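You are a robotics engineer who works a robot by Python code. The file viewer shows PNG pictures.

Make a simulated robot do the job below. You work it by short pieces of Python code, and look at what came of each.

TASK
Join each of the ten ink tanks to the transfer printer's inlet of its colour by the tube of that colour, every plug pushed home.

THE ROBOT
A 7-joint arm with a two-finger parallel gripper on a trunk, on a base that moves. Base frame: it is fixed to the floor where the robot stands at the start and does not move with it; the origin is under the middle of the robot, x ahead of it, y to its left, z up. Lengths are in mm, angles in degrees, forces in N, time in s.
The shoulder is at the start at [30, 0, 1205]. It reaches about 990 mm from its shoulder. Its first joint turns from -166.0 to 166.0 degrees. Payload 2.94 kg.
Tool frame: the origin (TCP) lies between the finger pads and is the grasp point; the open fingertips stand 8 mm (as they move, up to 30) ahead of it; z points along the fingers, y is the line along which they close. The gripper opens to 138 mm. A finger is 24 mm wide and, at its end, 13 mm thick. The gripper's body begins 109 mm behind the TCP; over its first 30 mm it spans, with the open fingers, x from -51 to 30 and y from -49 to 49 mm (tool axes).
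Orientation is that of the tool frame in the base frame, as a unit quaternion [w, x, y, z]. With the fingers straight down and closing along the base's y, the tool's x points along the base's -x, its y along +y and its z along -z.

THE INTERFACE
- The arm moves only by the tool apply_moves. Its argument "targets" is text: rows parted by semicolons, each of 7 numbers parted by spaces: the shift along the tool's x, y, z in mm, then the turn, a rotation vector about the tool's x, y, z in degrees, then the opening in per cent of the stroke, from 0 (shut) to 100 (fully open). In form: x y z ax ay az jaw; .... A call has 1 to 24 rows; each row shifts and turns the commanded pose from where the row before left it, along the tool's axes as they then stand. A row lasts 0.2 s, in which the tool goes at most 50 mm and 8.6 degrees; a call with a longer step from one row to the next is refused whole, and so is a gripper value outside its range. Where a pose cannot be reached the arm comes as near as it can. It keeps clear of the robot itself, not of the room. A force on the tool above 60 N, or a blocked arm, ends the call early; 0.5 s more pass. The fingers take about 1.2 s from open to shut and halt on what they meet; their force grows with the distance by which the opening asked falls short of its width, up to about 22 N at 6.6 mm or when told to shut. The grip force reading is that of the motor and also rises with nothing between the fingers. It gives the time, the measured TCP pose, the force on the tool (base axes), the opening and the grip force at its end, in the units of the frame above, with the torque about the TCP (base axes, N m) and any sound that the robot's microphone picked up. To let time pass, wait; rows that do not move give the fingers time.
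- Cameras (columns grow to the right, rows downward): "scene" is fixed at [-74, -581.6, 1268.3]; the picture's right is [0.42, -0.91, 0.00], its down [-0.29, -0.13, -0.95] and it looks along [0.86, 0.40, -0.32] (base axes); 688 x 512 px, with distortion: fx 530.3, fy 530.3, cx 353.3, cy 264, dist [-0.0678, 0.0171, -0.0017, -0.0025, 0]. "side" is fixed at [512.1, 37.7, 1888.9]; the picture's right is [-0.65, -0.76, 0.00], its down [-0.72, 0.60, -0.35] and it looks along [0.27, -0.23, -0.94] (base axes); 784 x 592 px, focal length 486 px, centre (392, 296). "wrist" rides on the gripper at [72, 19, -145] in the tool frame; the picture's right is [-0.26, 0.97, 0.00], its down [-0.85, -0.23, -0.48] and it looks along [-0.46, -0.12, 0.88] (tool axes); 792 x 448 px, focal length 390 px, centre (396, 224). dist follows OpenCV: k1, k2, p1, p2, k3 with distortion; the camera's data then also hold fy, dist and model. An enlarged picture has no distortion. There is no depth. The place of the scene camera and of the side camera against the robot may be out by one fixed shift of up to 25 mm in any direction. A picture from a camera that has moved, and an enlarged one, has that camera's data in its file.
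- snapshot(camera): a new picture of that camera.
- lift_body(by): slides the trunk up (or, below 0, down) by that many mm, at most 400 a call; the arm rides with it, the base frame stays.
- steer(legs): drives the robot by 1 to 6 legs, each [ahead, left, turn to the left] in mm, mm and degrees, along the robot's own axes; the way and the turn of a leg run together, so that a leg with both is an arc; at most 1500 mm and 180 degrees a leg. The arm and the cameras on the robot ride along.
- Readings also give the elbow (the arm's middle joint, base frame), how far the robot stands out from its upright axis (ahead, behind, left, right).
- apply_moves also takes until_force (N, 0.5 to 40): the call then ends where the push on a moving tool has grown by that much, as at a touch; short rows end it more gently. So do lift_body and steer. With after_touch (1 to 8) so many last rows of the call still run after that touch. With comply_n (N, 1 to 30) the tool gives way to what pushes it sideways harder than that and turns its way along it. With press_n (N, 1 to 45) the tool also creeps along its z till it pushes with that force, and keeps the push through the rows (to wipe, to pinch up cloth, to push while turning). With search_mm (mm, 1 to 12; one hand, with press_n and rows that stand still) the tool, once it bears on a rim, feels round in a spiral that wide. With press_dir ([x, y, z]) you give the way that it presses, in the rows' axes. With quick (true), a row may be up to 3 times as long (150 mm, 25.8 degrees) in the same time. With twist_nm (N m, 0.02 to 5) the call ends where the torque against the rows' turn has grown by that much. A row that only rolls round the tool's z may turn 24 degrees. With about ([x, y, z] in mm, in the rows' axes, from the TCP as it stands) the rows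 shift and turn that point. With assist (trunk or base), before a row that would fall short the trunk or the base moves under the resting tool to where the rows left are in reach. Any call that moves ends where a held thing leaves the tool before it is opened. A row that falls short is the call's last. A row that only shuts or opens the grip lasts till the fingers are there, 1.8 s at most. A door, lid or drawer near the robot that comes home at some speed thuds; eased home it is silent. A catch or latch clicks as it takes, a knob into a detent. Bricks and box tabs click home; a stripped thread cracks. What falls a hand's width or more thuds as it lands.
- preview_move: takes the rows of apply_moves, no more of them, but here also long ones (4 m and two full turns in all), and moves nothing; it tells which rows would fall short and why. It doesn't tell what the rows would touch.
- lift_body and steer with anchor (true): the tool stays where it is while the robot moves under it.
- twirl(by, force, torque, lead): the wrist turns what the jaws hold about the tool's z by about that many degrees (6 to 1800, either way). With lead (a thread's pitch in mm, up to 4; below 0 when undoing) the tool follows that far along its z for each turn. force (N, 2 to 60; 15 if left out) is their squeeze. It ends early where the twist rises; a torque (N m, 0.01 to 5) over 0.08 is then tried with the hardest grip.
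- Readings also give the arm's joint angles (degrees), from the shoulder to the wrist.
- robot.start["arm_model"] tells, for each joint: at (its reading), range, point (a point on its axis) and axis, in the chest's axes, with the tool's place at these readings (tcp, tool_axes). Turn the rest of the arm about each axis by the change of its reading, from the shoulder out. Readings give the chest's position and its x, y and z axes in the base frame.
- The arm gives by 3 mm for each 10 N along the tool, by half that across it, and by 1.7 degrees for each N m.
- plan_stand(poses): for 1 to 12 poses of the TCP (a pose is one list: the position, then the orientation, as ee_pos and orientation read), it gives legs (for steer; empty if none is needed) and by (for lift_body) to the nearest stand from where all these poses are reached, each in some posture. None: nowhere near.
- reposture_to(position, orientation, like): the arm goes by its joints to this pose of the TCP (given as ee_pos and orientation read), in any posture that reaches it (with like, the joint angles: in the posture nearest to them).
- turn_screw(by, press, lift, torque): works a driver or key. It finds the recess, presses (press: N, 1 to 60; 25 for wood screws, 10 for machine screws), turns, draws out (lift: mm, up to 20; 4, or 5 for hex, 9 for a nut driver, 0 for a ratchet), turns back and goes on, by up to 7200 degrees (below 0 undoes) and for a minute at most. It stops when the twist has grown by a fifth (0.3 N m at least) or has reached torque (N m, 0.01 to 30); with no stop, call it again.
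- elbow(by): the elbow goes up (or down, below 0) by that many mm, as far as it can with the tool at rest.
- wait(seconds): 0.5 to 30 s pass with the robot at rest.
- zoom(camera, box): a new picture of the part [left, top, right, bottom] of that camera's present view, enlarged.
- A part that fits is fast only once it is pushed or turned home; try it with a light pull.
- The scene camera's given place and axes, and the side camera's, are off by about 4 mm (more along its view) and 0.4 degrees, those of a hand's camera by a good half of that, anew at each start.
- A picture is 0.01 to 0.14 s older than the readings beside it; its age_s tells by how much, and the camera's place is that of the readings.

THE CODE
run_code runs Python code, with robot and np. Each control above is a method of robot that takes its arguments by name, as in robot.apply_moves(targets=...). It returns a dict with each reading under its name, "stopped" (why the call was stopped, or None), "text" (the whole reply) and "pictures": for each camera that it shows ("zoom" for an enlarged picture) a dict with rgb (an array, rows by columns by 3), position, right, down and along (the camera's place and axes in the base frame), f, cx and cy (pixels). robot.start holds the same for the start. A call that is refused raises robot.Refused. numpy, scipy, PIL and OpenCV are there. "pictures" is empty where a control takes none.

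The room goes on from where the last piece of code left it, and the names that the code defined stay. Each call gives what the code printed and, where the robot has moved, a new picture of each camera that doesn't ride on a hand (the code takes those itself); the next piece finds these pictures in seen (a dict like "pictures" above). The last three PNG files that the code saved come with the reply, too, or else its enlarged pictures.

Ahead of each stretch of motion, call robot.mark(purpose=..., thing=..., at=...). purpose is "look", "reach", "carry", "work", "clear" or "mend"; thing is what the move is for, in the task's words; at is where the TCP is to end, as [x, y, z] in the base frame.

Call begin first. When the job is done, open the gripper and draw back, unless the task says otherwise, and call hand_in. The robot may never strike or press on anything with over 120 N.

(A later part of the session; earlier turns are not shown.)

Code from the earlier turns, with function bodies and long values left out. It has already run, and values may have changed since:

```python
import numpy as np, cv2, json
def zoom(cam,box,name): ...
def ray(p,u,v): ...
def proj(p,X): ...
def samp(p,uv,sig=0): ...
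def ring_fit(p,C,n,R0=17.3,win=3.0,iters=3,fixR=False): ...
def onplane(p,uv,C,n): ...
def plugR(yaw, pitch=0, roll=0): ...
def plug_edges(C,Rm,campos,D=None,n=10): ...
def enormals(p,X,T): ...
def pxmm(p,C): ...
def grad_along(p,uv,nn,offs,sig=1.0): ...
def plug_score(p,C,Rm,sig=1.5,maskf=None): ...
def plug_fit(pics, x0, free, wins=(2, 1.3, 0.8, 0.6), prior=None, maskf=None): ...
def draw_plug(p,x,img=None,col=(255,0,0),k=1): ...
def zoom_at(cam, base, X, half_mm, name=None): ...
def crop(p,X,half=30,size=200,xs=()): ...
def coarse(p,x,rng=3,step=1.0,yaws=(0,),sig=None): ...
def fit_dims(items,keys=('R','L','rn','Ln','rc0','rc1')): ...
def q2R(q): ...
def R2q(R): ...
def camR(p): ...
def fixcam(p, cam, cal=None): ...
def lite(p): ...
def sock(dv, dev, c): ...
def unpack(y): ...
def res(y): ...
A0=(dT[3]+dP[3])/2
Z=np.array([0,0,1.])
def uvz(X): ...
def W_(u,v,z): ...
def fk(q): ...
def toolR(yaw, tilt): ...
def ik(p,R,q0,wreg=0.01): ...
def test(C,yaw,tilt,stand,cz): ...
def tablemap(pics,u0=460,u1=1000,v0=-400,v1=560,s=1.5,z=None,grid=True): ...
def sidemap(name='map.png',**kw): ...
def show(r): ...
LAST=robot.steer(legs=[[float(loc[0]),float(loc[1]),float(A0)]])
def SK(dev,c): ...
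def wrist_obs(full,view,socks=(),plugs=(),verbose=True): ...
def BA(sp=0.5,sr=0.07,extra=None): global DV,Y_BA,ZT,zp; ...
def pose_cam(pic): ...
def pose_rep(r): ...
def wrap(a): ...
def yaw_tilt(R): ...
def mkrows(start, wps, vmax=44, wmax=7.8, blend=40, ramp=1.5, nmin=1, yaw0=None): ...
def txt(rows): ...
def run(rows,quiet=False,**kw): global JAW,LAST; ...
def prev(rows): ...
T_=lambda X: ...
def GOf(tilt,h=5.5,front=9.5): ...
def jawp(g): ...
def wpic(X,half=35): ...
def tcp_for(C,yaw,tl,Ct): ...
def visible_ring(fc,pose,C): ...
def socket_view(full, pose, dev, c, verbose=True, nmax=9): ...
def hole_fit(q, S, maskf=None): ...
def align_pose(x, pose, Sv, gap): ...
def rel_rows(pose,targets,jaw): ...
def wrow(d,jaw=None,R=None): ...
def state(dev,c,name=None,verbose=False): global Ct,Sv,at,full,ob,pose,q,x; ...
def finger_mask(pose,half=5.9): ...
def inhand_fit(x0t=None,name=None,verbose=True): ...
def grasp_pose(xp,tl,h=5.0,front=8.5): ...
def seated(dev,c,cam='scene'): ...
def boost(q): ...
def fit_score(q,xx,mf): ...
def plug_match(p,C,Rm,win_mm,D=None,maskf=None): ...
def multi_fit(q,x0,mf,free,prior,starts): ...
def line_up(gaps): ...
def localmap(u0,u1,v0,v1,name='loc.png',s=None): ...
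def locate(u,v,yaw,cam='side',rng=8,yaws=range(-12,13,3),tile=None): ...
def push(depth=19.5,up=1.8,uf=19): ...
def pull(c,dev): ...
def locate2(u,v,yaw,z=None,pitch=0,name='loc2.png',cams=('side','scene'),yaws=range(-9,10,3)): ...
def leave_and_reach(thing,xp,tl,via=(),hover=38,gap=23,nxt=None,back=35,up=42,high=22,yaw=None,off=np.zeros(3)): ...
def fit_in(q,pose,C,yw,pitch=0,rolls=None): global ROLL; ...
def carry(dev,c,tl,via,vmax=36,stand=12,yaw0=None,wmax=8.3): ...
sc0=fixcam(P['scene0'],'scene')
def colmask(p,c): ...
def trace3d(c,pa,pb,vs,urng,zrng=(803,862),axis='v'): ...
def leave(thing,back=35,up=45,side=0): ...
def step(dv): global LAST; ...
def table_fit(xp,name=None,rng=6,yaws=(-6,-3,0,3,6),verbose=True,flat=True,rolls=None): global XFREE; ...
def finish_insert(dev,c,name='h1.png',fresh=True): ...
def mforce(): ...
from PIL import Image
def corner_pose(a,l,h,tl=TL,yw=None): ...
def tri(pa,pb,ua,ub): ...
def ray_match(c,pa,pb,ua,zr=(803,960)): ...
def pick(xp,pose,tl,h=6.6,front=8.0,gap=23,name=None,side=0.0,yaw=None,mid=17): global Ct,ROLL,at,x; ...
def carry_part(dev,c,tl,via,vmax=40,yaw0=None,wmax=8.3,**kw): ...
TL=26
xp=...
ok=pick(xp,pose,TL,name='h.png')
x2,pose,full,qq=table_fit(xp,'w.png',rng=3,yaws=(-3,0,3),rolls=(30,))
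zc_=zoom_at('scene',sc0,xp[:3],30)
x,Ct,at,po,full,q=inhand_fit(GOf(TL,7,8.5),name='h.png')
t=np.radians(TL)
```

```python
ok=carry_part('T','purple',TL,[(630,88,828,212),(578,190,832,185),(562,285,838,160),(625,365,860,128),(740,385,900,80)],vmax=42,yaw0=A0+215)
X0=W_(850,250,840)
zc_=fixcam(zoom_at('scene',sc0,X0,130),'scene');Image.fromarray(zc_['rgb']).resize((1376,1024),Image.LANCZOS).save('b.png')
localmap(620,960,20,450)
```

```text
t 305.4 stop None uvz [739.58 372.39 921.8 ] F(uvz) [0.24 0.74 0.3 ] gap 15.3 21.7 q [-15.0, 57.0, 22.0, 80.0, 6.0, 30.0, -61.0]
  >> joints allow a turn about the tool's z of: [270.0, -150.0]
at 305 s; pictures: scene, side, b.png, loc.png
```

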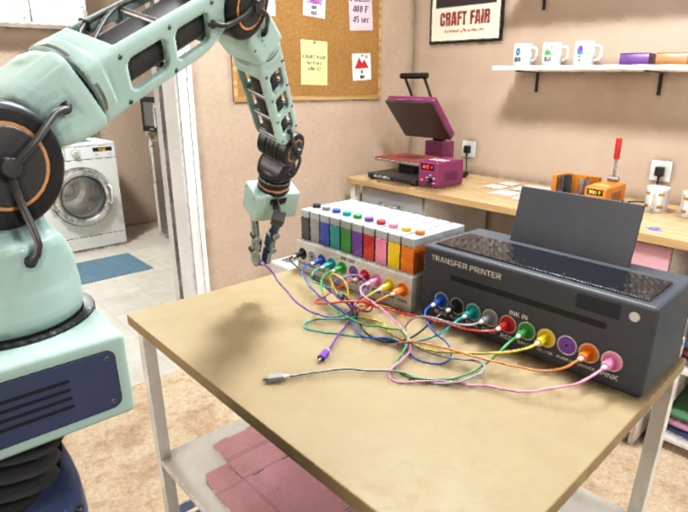

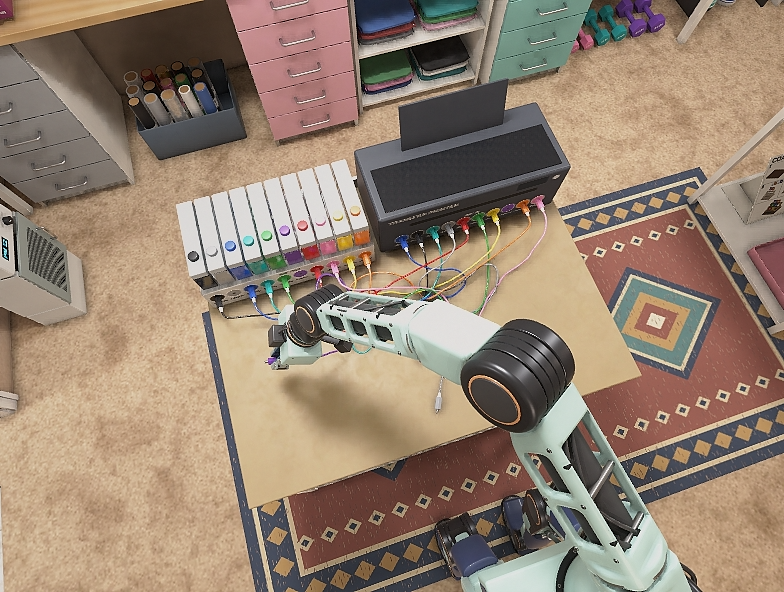

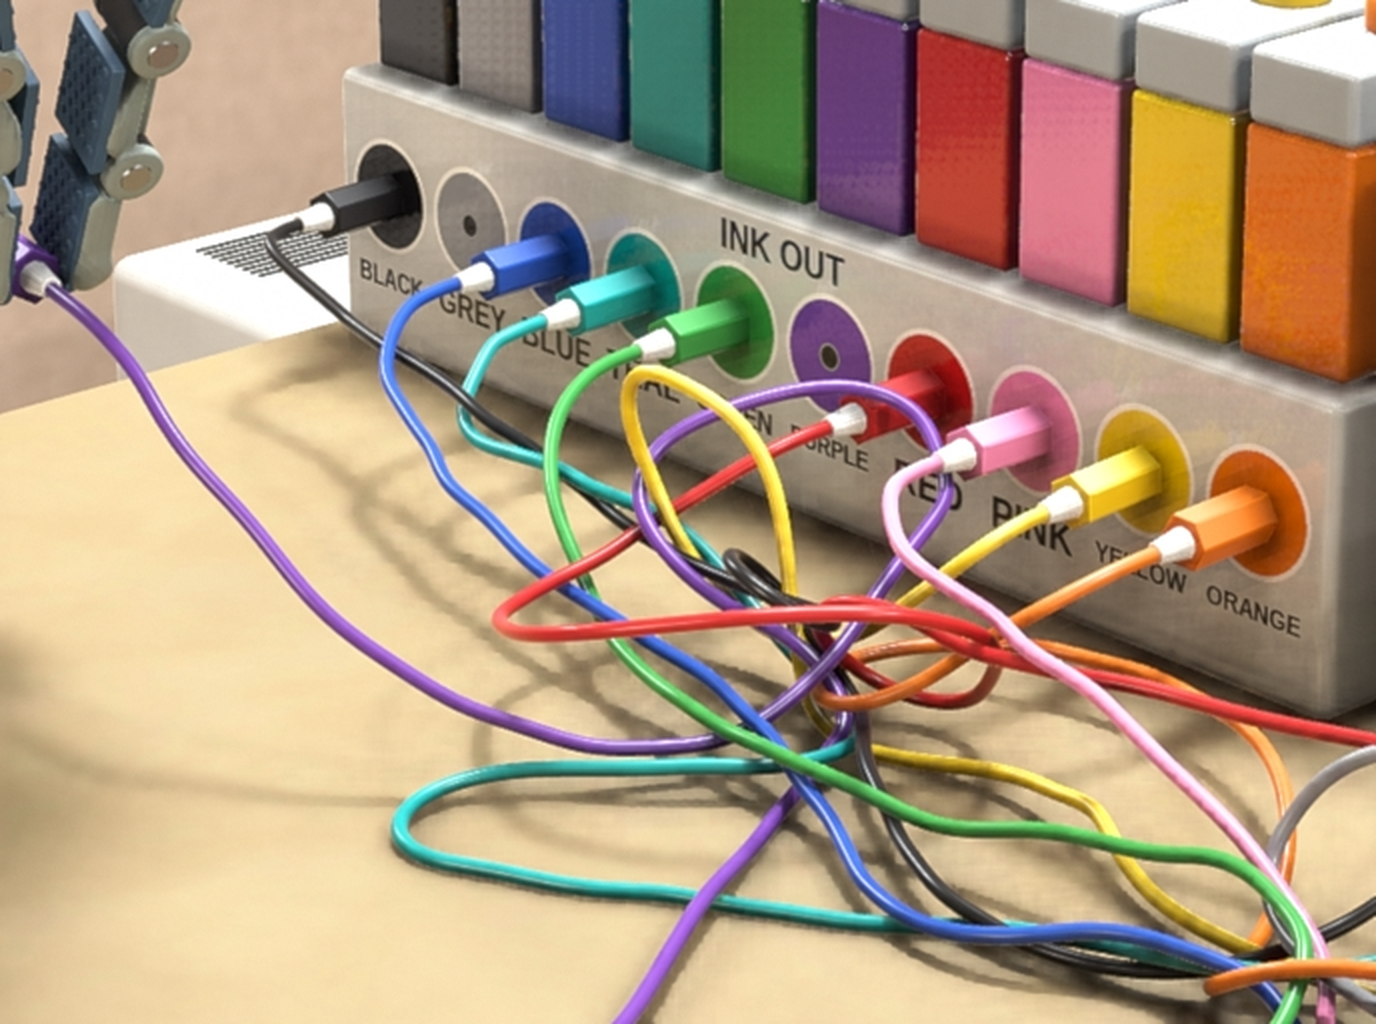

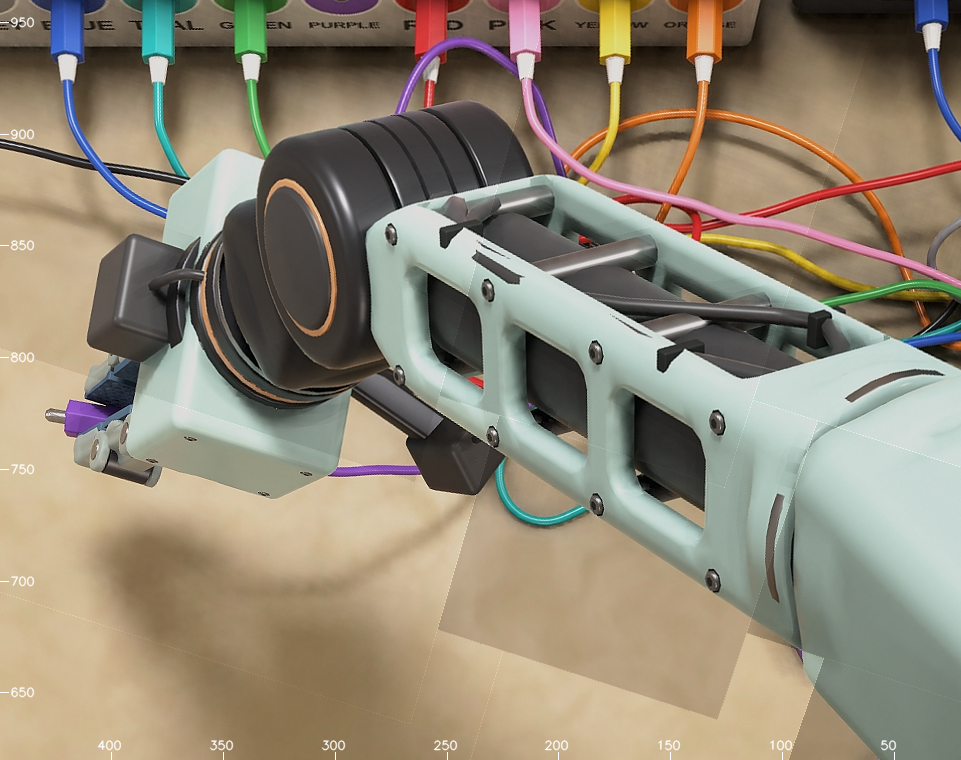

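```python
ok=carry('T','purple',TL-x[4],[(825,345,905,32),(880,304,890,5),(901,296,872,0)],vmax=34,stand=11)
if ok:
    e=state('T','purple','h1.png');Image.fromarray(full['rgb']).save('w.png')
```

```text
t 308.3 stop None uvz [890.9  294.79 871.8 ] F(uvz) [-0.4  0.7 -0.9] gap 15.3 21.4 q [-42.0, 74.0, -28.0, 55.0, 22.0, 33.0, 22.0]
  >> joints allow a turn about the tool's z of: [170.0, -230.0]
in hand [-2.05  0.8  26.11] yaw 1.17 pitch 0.09 roll 30.9 q 0.86
  tip-socket [-10.16   0.56  -0.87] centre-socket [-32.65   0.14  -0.91] yaw 1.1 pitch 0.1 tilt 25.6 nrings 5
at 308 s; pictures: scene, side, h1.png, w.png
```

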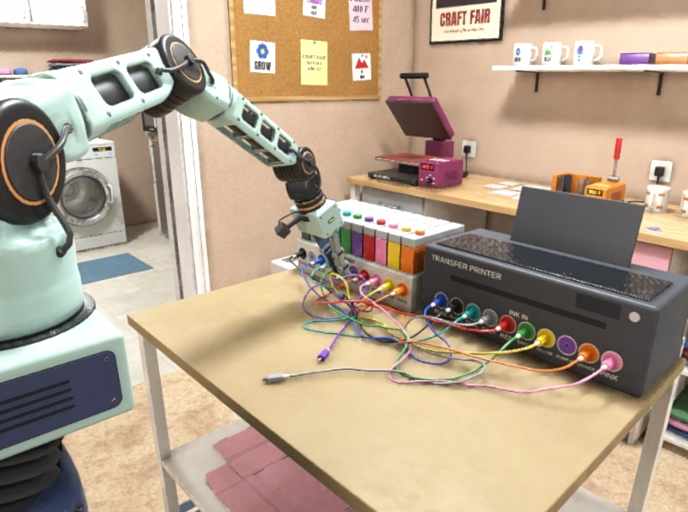

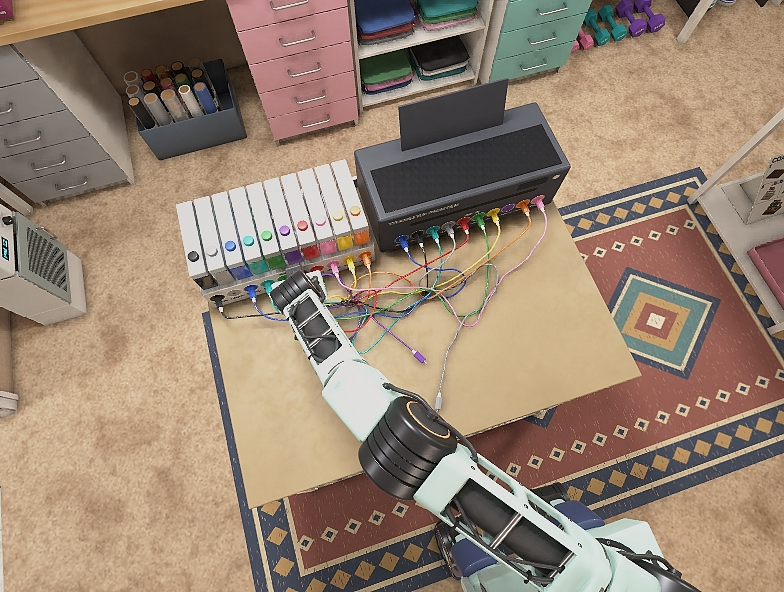

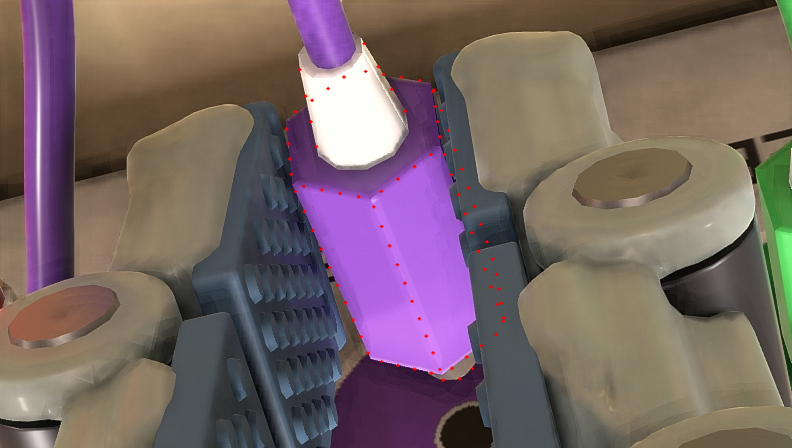

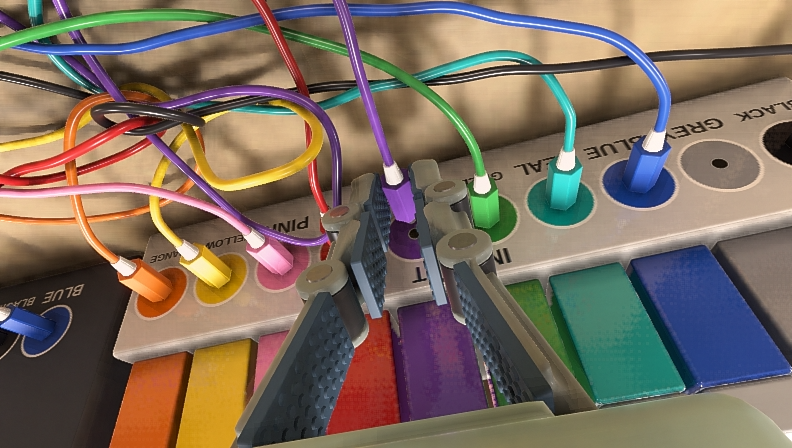

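```python
ok=finish_insert('T','purple',fresh=False);print(ok)
Image.fromarray(robot.snapshot(camera='wrist')['pictures']['wrist']['rgb']).resize((1584,896),Image.LANCZOS).save('w.png')
xp=locate2(677,90,-154,cams=('side','scene'),name='l.png')
```

```text
in hand [-2.48  0.69 27.01] yaw 1.17 pitch 0.32 roll 31.1 q 0.81
  tip-socket [-1.01 -0.28 -1.12] centre-socket [-23.51  -0.33  -1.25] yaw 0.1 pitch 0.3 tilt 25.6 nrings 6
t 311.2 stop None uvz [913.16 293.73 874.7 ] F(uvz) [-15.86  -2.16   0.2 ] gap 15.3 21.9 q [-38.0, 80.0, -29.0, 41.0, 21.0, 43.0, 25.0]
  >> joints allow a turn about the tool's z of: [160.0, -220.0] | heard: snap
in hand [-0.    0.46 25.69] yaw -0.27 pitch -0.01 roll 32.3 q 0.83
  tip-socket [8.81 0.11 0.71] centre-socket [-13.69   0.68   0.72] yaw -1.5 pitch -0.0 tilt 24.0 nrings 6
t 312.3 stop None uvz [912.23 293.36 875.2 ] F(uvz) [ 8.82 -0.17 -2.6 ] gap 15.3 21.7 q [-39.0, 77.0, -29.0, 46.0, 21.0, 38.0, 24.0]
  >> mean force: [7.29, -2.95, -2.78] | joints allow a turn about the tool's z of: [160.0, -220.0]
pull holds 8.8
True
located [676.53  90.35 807.79] yaw -152.1 pitch 0.2 roll 30 q 0.7
at 312 s; pictures: scene, side, w.png, l.png
```

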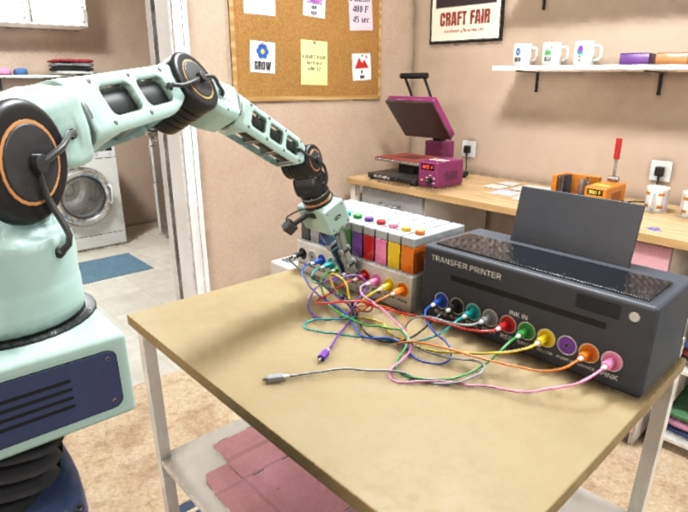

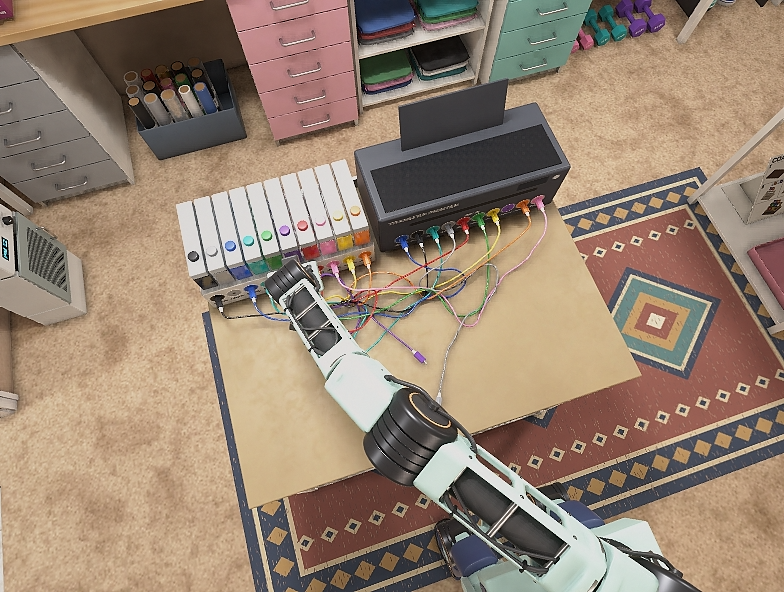

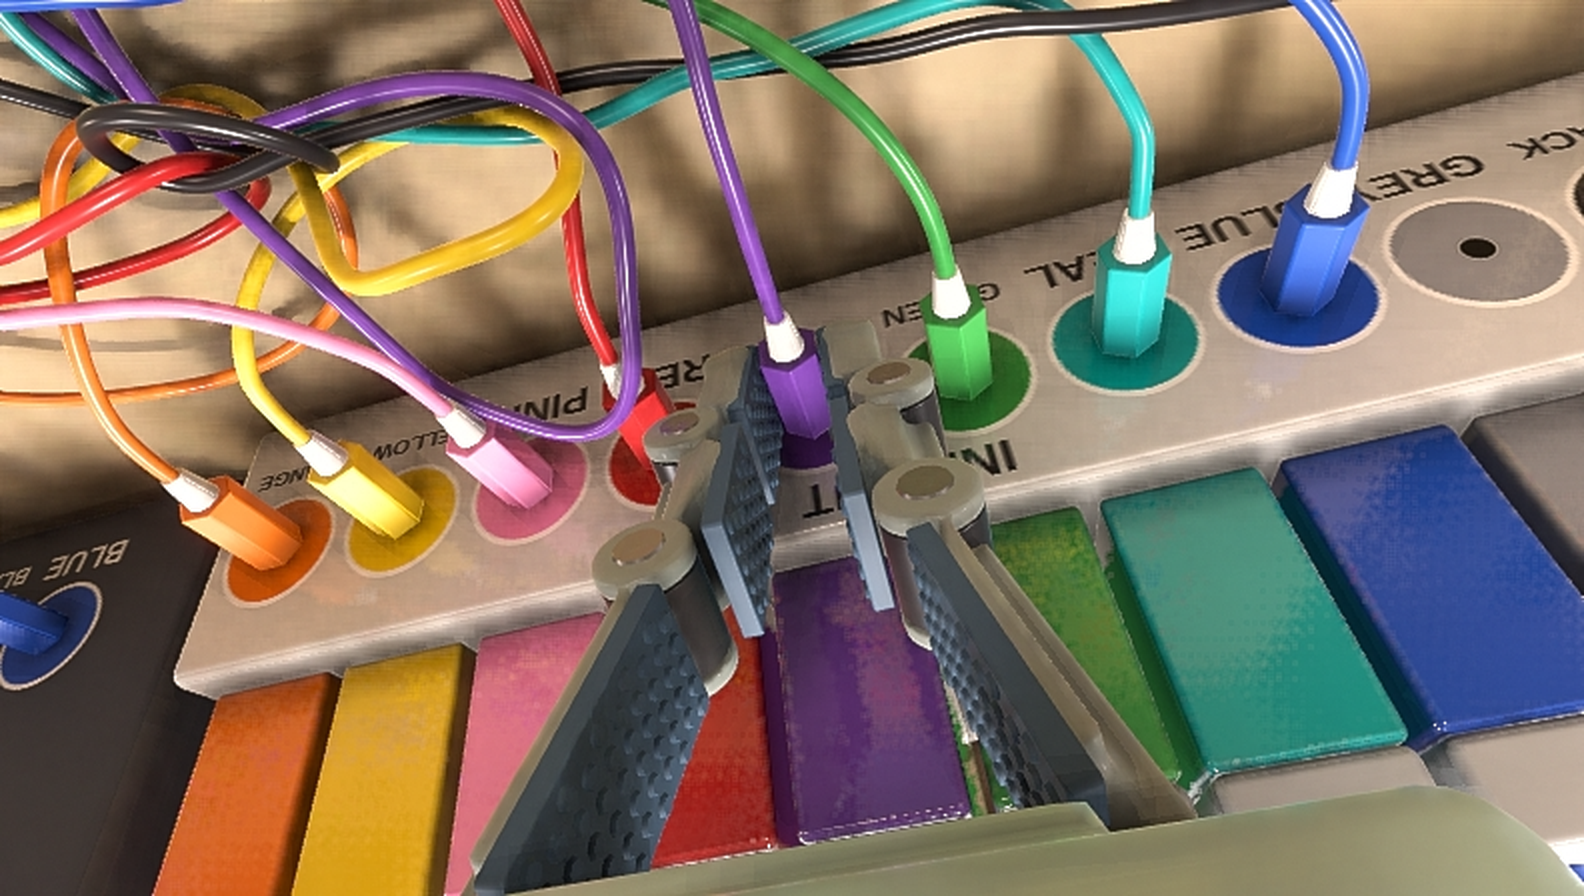

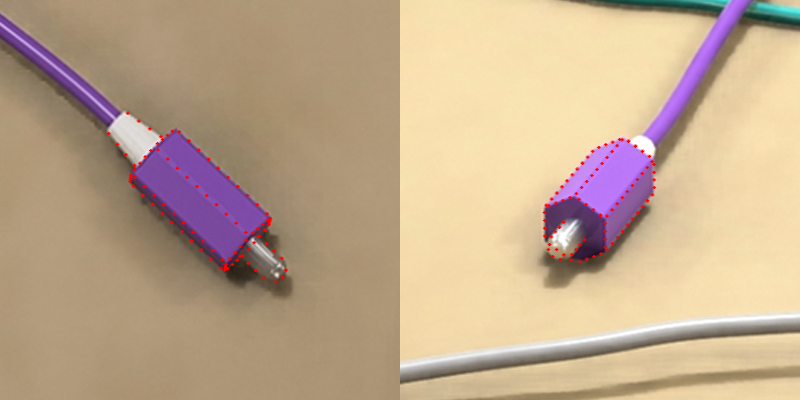

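```python
TL=24
r=leave_and_reach("purple tube plug in the purple ink tank outlet",xp,TL,via=[(W_(820,250,950),A0-35,TL,jawp(23)),(W_(720,130,935),A0-125,TL,jawp(23))],nxt="purple tube plug (for the printer's purple inlet)",back=28,up=50,hover=34)
if r and not r['stopped']:
    xp,pose,full,qq=table_fit(xp,'w.png',rng=4,yaws=(-3,0,3),rolls=(30,))
```

```text
t 318.6 stop None uvz [687.57  98.76 870.2 ] F(uvz) [ 1.01 -0.35  0.4 ] gap 23.0 0.2 q [-45.0, 77.0, -54.0, 71.0, 46.0, 81.0, 142.0]
  >> joints allow a turn about the tool's z of: [30.0, -360.0]
view shift [0. 0. 0.] 0 | plug [676.69  89.39 808.02] yaw -152.2 pitch -1.1 roll 31.3 q 0.77 | free [676.94  89.5  808.32] pitch -1.3 q 0.76
at 319 s; pictures: scene, side, w.png
```

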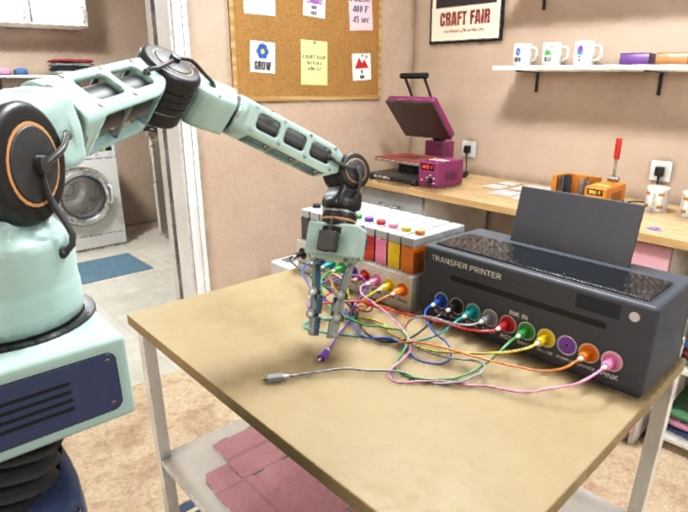

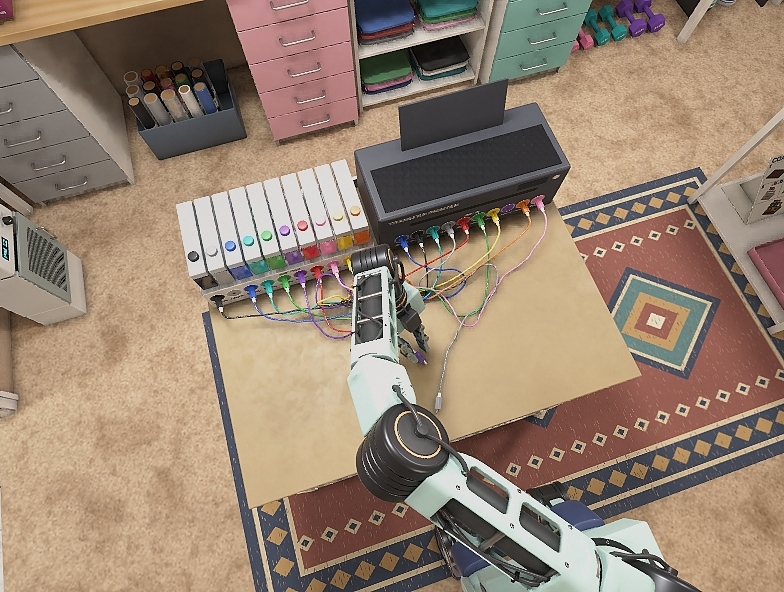

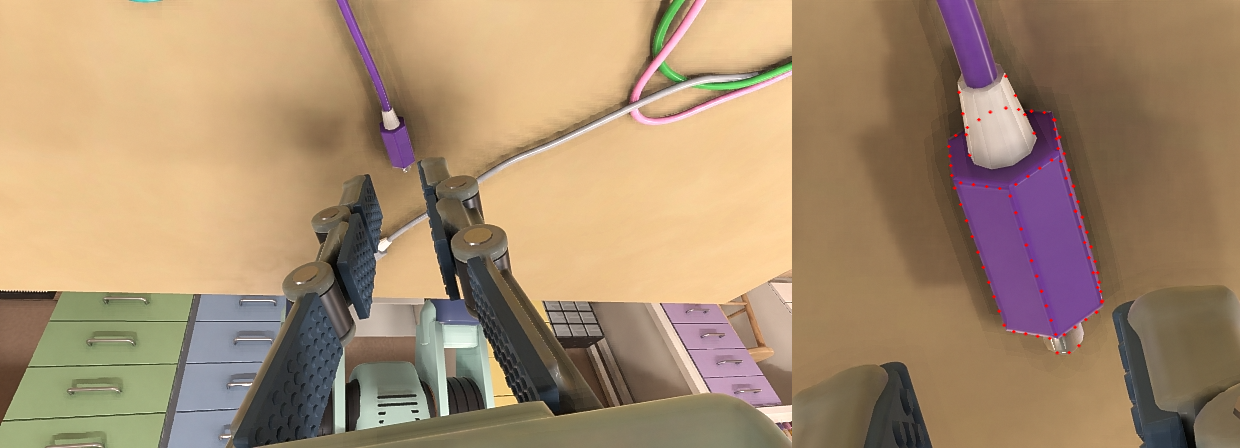

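```python
ok=pick(xp,pose,TL,h=6.3,front=7.5,name='h.png');print(ok)
if ok:
    ok=carry_part('P','purple',TL,[(678,84,838,-150),(700,10,872,-110),(765,-110,890,-55)],vmax=30,yaw0=A0-152)
    localmap(640,960,-100,420)
    zc_=fixcam(zoom_at('scene',sc0,W_(840,200,835),110),'scene');Image.fromarray(zc_['rgb']).resize((1376,1024),Image.LANCZOS).save('b.png')
```

```text
down F [0.2 0.3 0.3]
view shift [0. 0. 0.] 0 | plug [679.92  90.45 808.02] yaw -152.5 pitch -2.8 roll 30.5 q 0.83 | free [679.44  90.26 807.55] pitch -2.7 q 0.84
left to go: along -2.3 down -0.3
t 320.5 stop None uvz [691.88  98.25 833.2 ] F(uvz) [-0.08  0.72 -0.8 ] gap 15.3 22.1 q [-43.0, 81.0, -52.0, 68.0, 48.0, 78.0, 143.0]
  >> joints allow a turn about the tool's z of: [30.0, -360.0]
in hand [-4.12  1.17 26.67] yaw 1.41 pitch -1.35 roll 33.7 q 0.75
  h 7.8 front 7.7
True
t 323.7 stop None uvz [754.83 -98.78 913.2 ] F(uvz) [-0.08  2.56 -0.9 ] gap 15.3 21.9 q [-31.0, 52.0, -39.0, 104.0, 25.0, 21.0, 40.0]
  >> joints allow a turn about the tool's z of: [160.0, -280.0]
at 324 s; pictures: scene, side, h.png, loc.png, b.png
```

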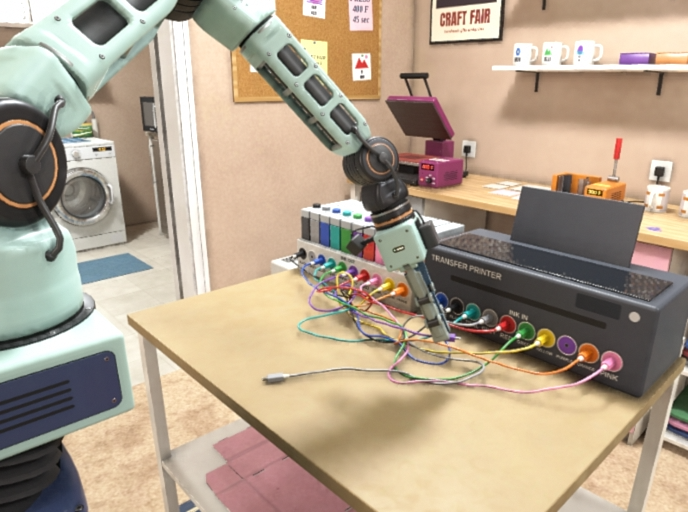

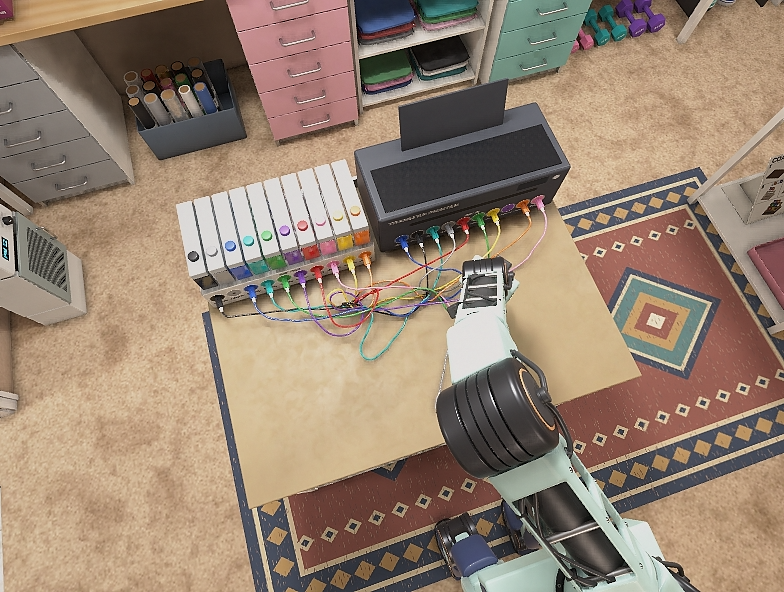

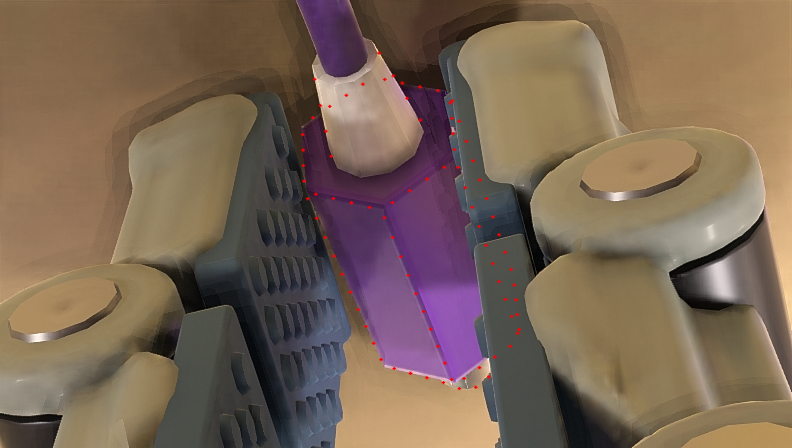

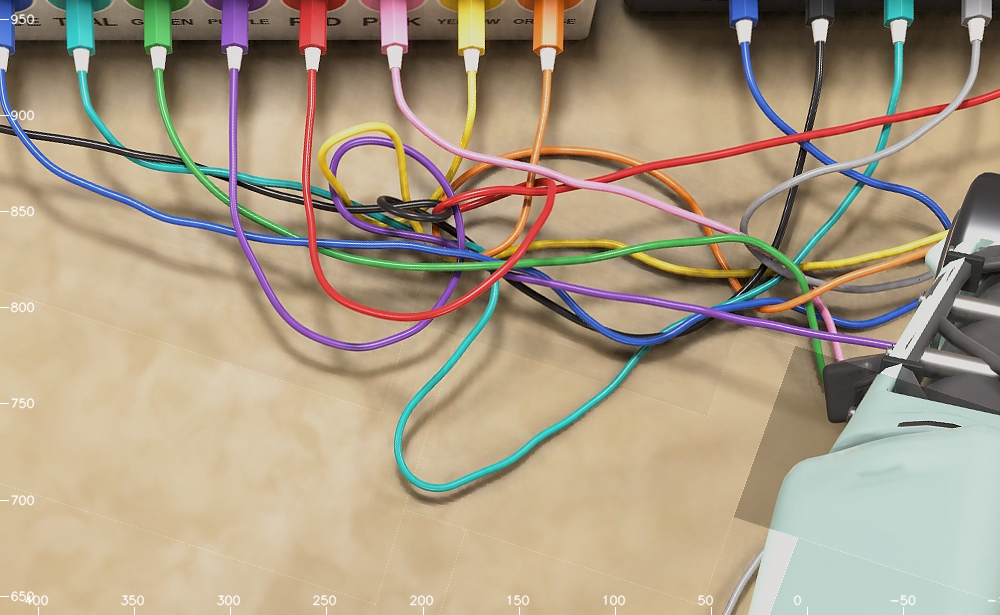

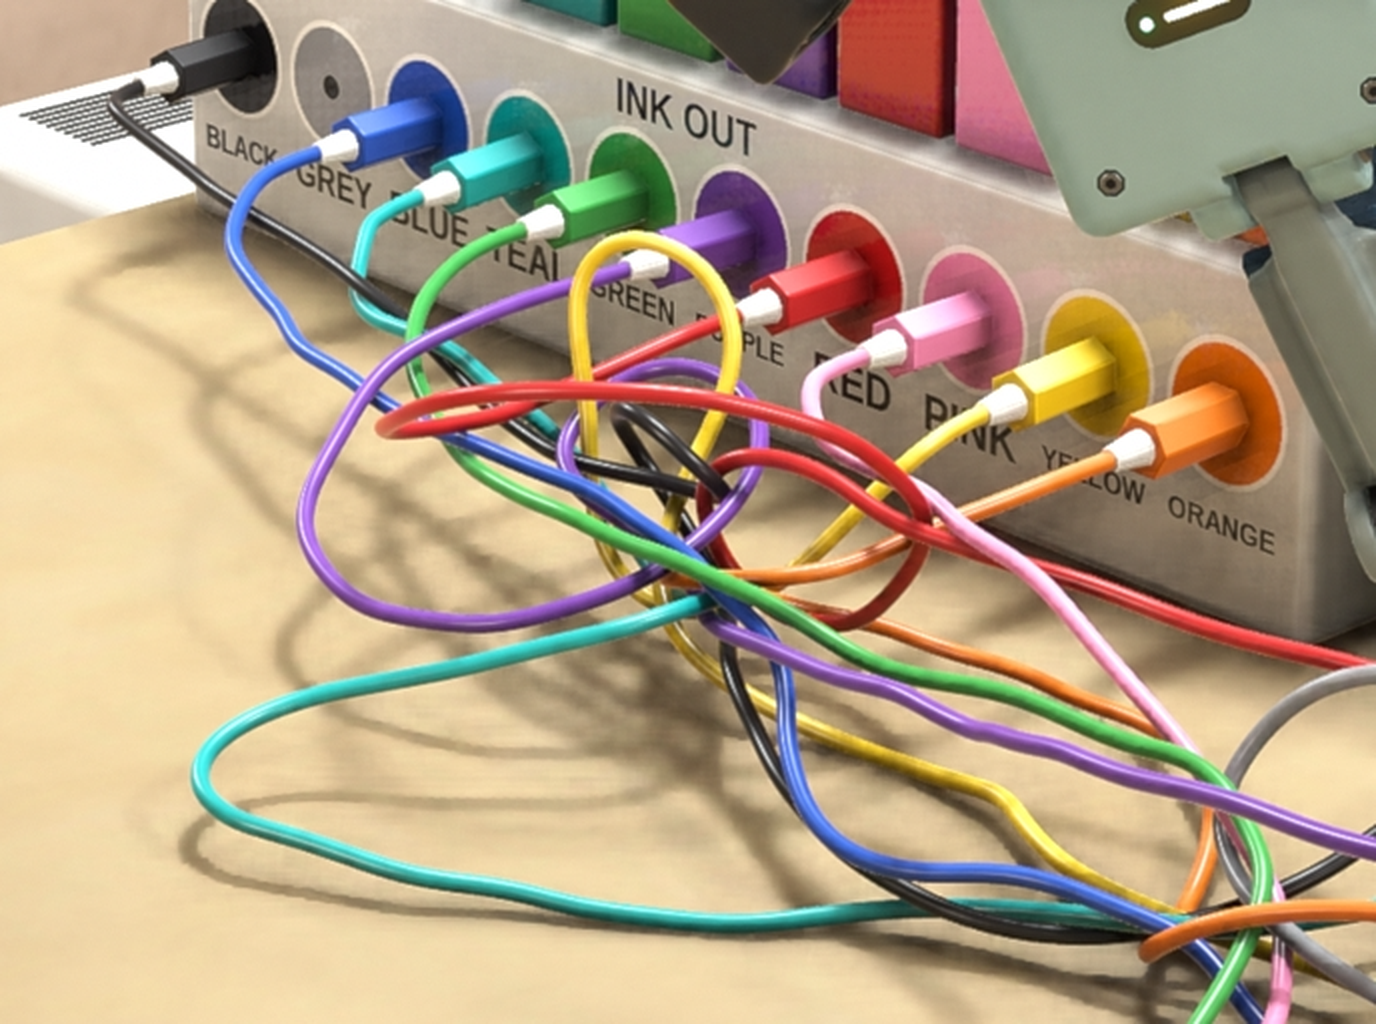

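```python
ok=carry_part('P','purple',TL,[(825,-175,888,-30),(880,-215,880,-8)],vmax=18,until_force=6)
localmap(640,960,-100,420)
zc_=fixcam(zoom_at('scene',sc0,W_(840,200,835),110),'scene');Image.fromarray(zc_['rgb']).resize((1376,1024),Image.LANCZOS).save('b.png')
```

```text
t 331.1 stop None uvz [ 865.8  -212.44  902.  ] F(uvz) [-0.56  2.69  0.4 ] gap 15.3 21.7 q [18.0, 56.0, 2.0, 81.0, 8.0, 20.0, -16.0]
  >> joints allow a turn about the tool's z of: [230.0, -210.0]
at 331 s; pictures: scene, side, loc.png, b.png
```

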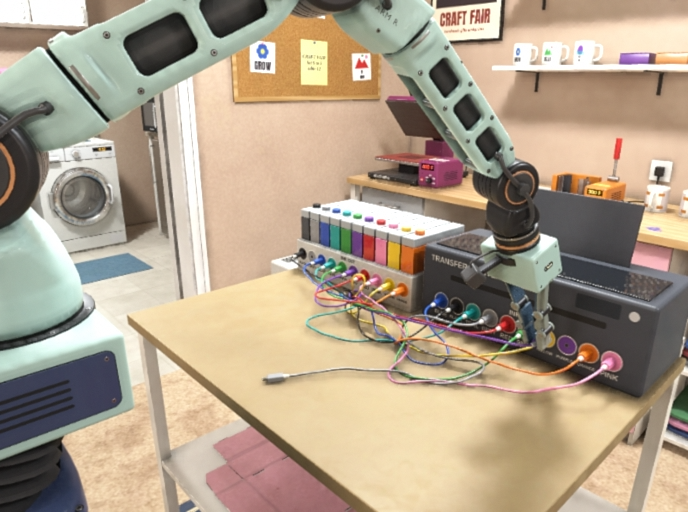

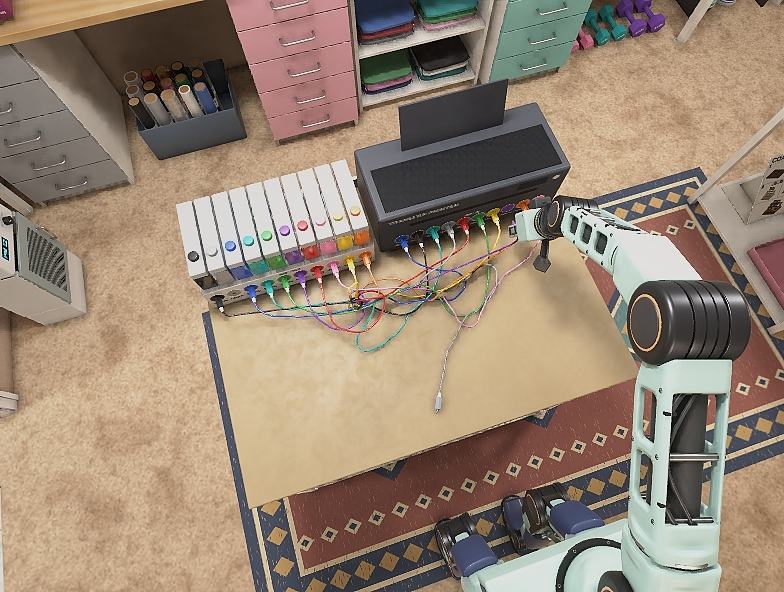

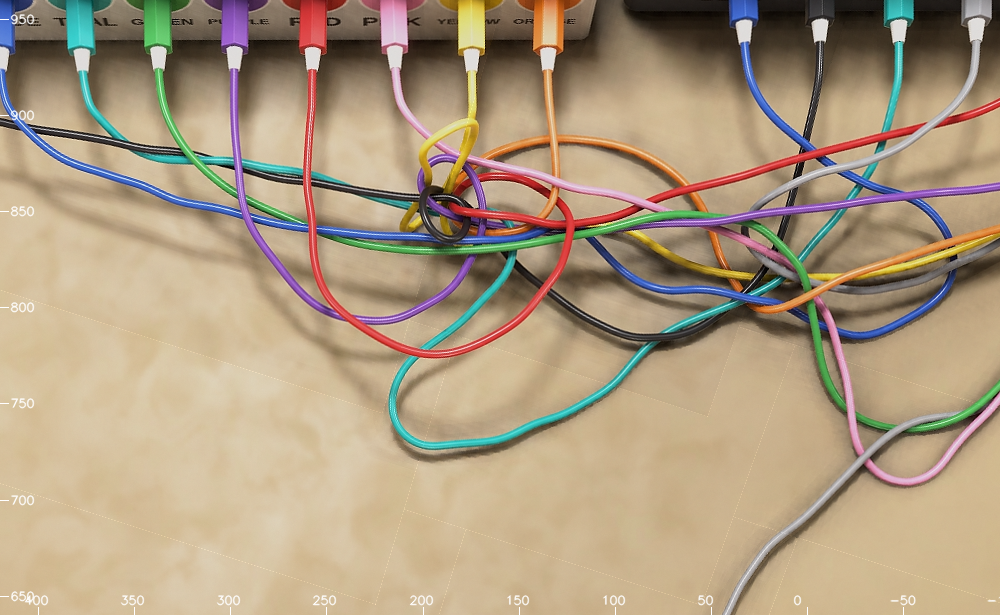

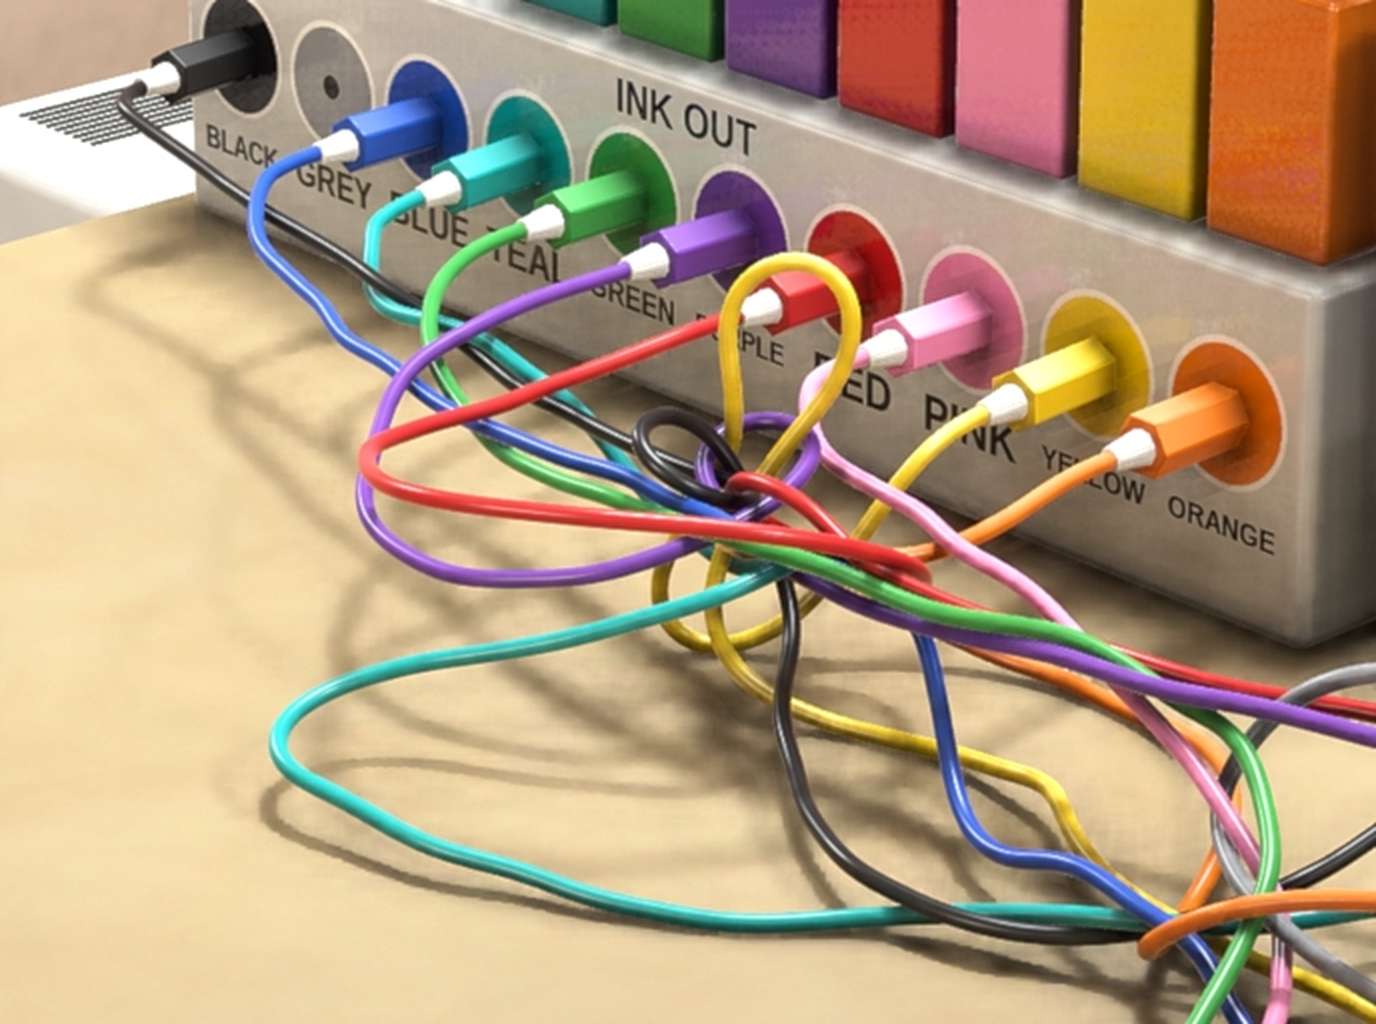

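```python
x,Ct,at,po,full,q=inhand_fit(Ct,name='h.png')
S=SK('P','purple');su,sv,sz=uvz(S)
ok=carry_part('P','purple',TL-x[4],[(905,sv+1,872,0),(su-33,sv,sz-0.5,0)],vmax=12,until_force=5)
if ok:
    e=state('P','purple','h1.png');Image.fromarray(full['rgb']).save('w.png')
localmap(760,960,-100,520)
```

```text
in hand [-5.14  0.61 29.16] yaw 0.66 pitch -0.11 roll 34.5 q 0.78
t 333.8 stop None uvz [ 902.89 -231.3   873.8 ] F(uvz) [-1.25  3.59 -0.6 ] gap 15.3 21.9 q [24.0, 65.0, 8.0, 66.0, 5.0, 26.0, -26.0]
  >> joints allow a turn about the tool's z of: [230.0, -180.0]
in hand [-4.99  0.54 29.18] yaw 0.29 pitch 0.21 roll 31.1 q 0.78
  tip-socket [-9.35  0.51 -0.03] centre-socket [-31.85   0.39  -0.11] yaw 0.3 pitch 0.2 tilt 24.3 nrings 3
at 334 s; pictures: scene, side, h1.png, w.png, loc.png
```

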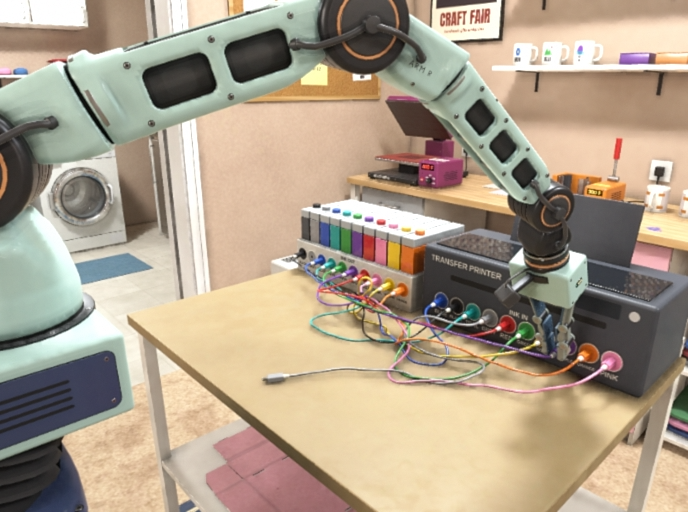

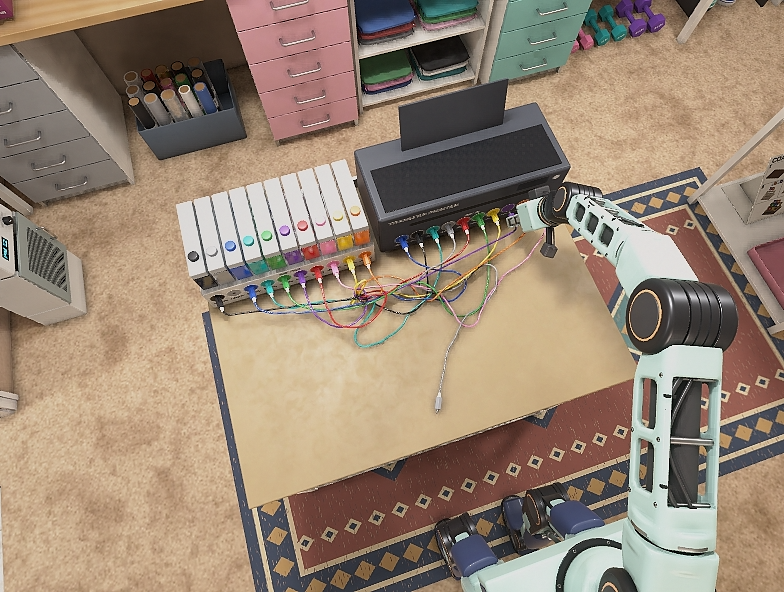

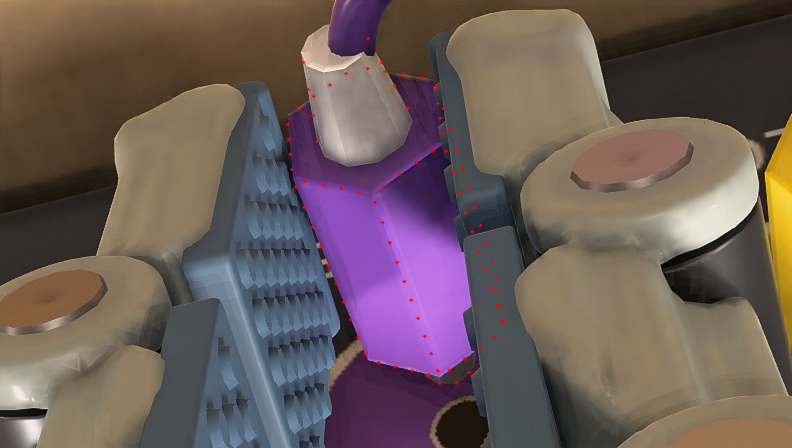

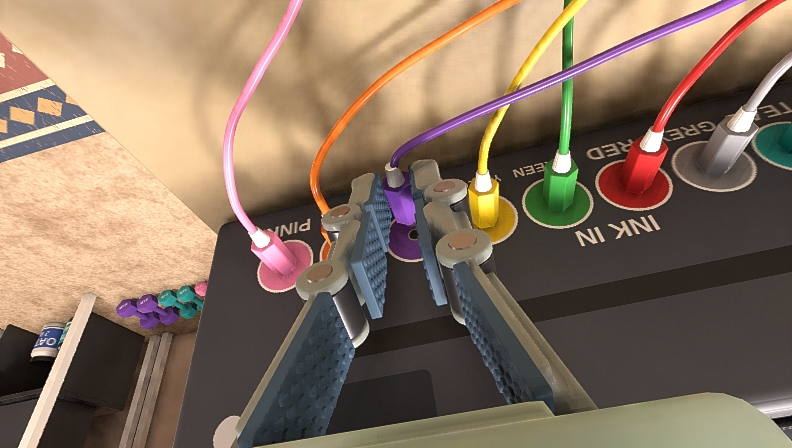

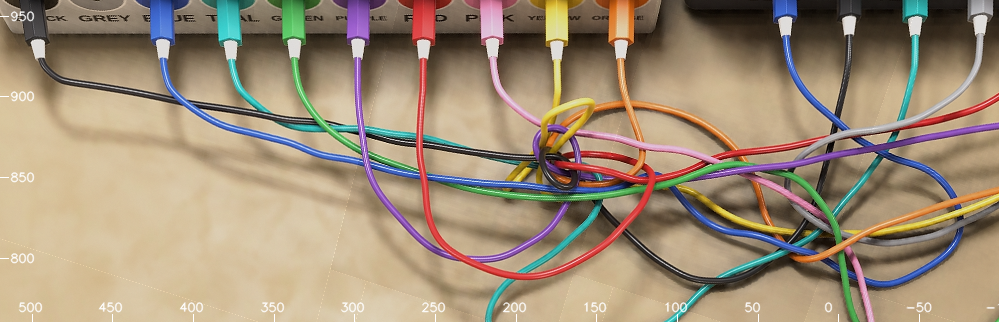

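```python
ok=finish_insert('P','purple',fresh=False);print(ok)
sidemap()
```

```text
in hand [-4.89  0.57 28.99] yaw 0.29 pitch 0.2 roll 31.2 q 0.81
  tip-socket [-2.03  0.71 -0.44] centre-socket [-24.53   0.56  -0.52] yaw 0.4 pitch 0.2 tilt 24.4 nrings 4
t 336.7 stop None uvz [ 921.94 -230.86  876.5 ] F(uvz) [-19.77   6.07   1.8 ] gap 15.3 21.7 q [21.0, 70.0, 6.0, 56.0, 5.0, 34.0, -23.0]
  >> joints allow a turn about the tool's z of: [220.0, -180.0] | heard: snap
in hand [-4.92  0.43 28.46] yaw -0.4 pitch 0.68 roll 31.3 q 0.75
  tip-socket [8.63 0.1  0.84] centre-socket [-13.87   0.38   0.57] yaw -0.7 pitch 0.7 tilt 22.4 nrings 4
t 337.8 stop None uvz [ 921.07 -231.11  877.2 ] F(uvz) [ 6.36  3.47 -1.4 ] gap 15.3 22.2 q [22.0, 68.0, 6.0, 61.0, 5.0, 29.0, -24.0]
  >> mean force: [6.35, 1.69, -2.27] | joints allow a turn about the tool's z of: [230.0, -180.0]
pull holds 6.4
True
at 338 s; pictures: scene, side, map.png
```

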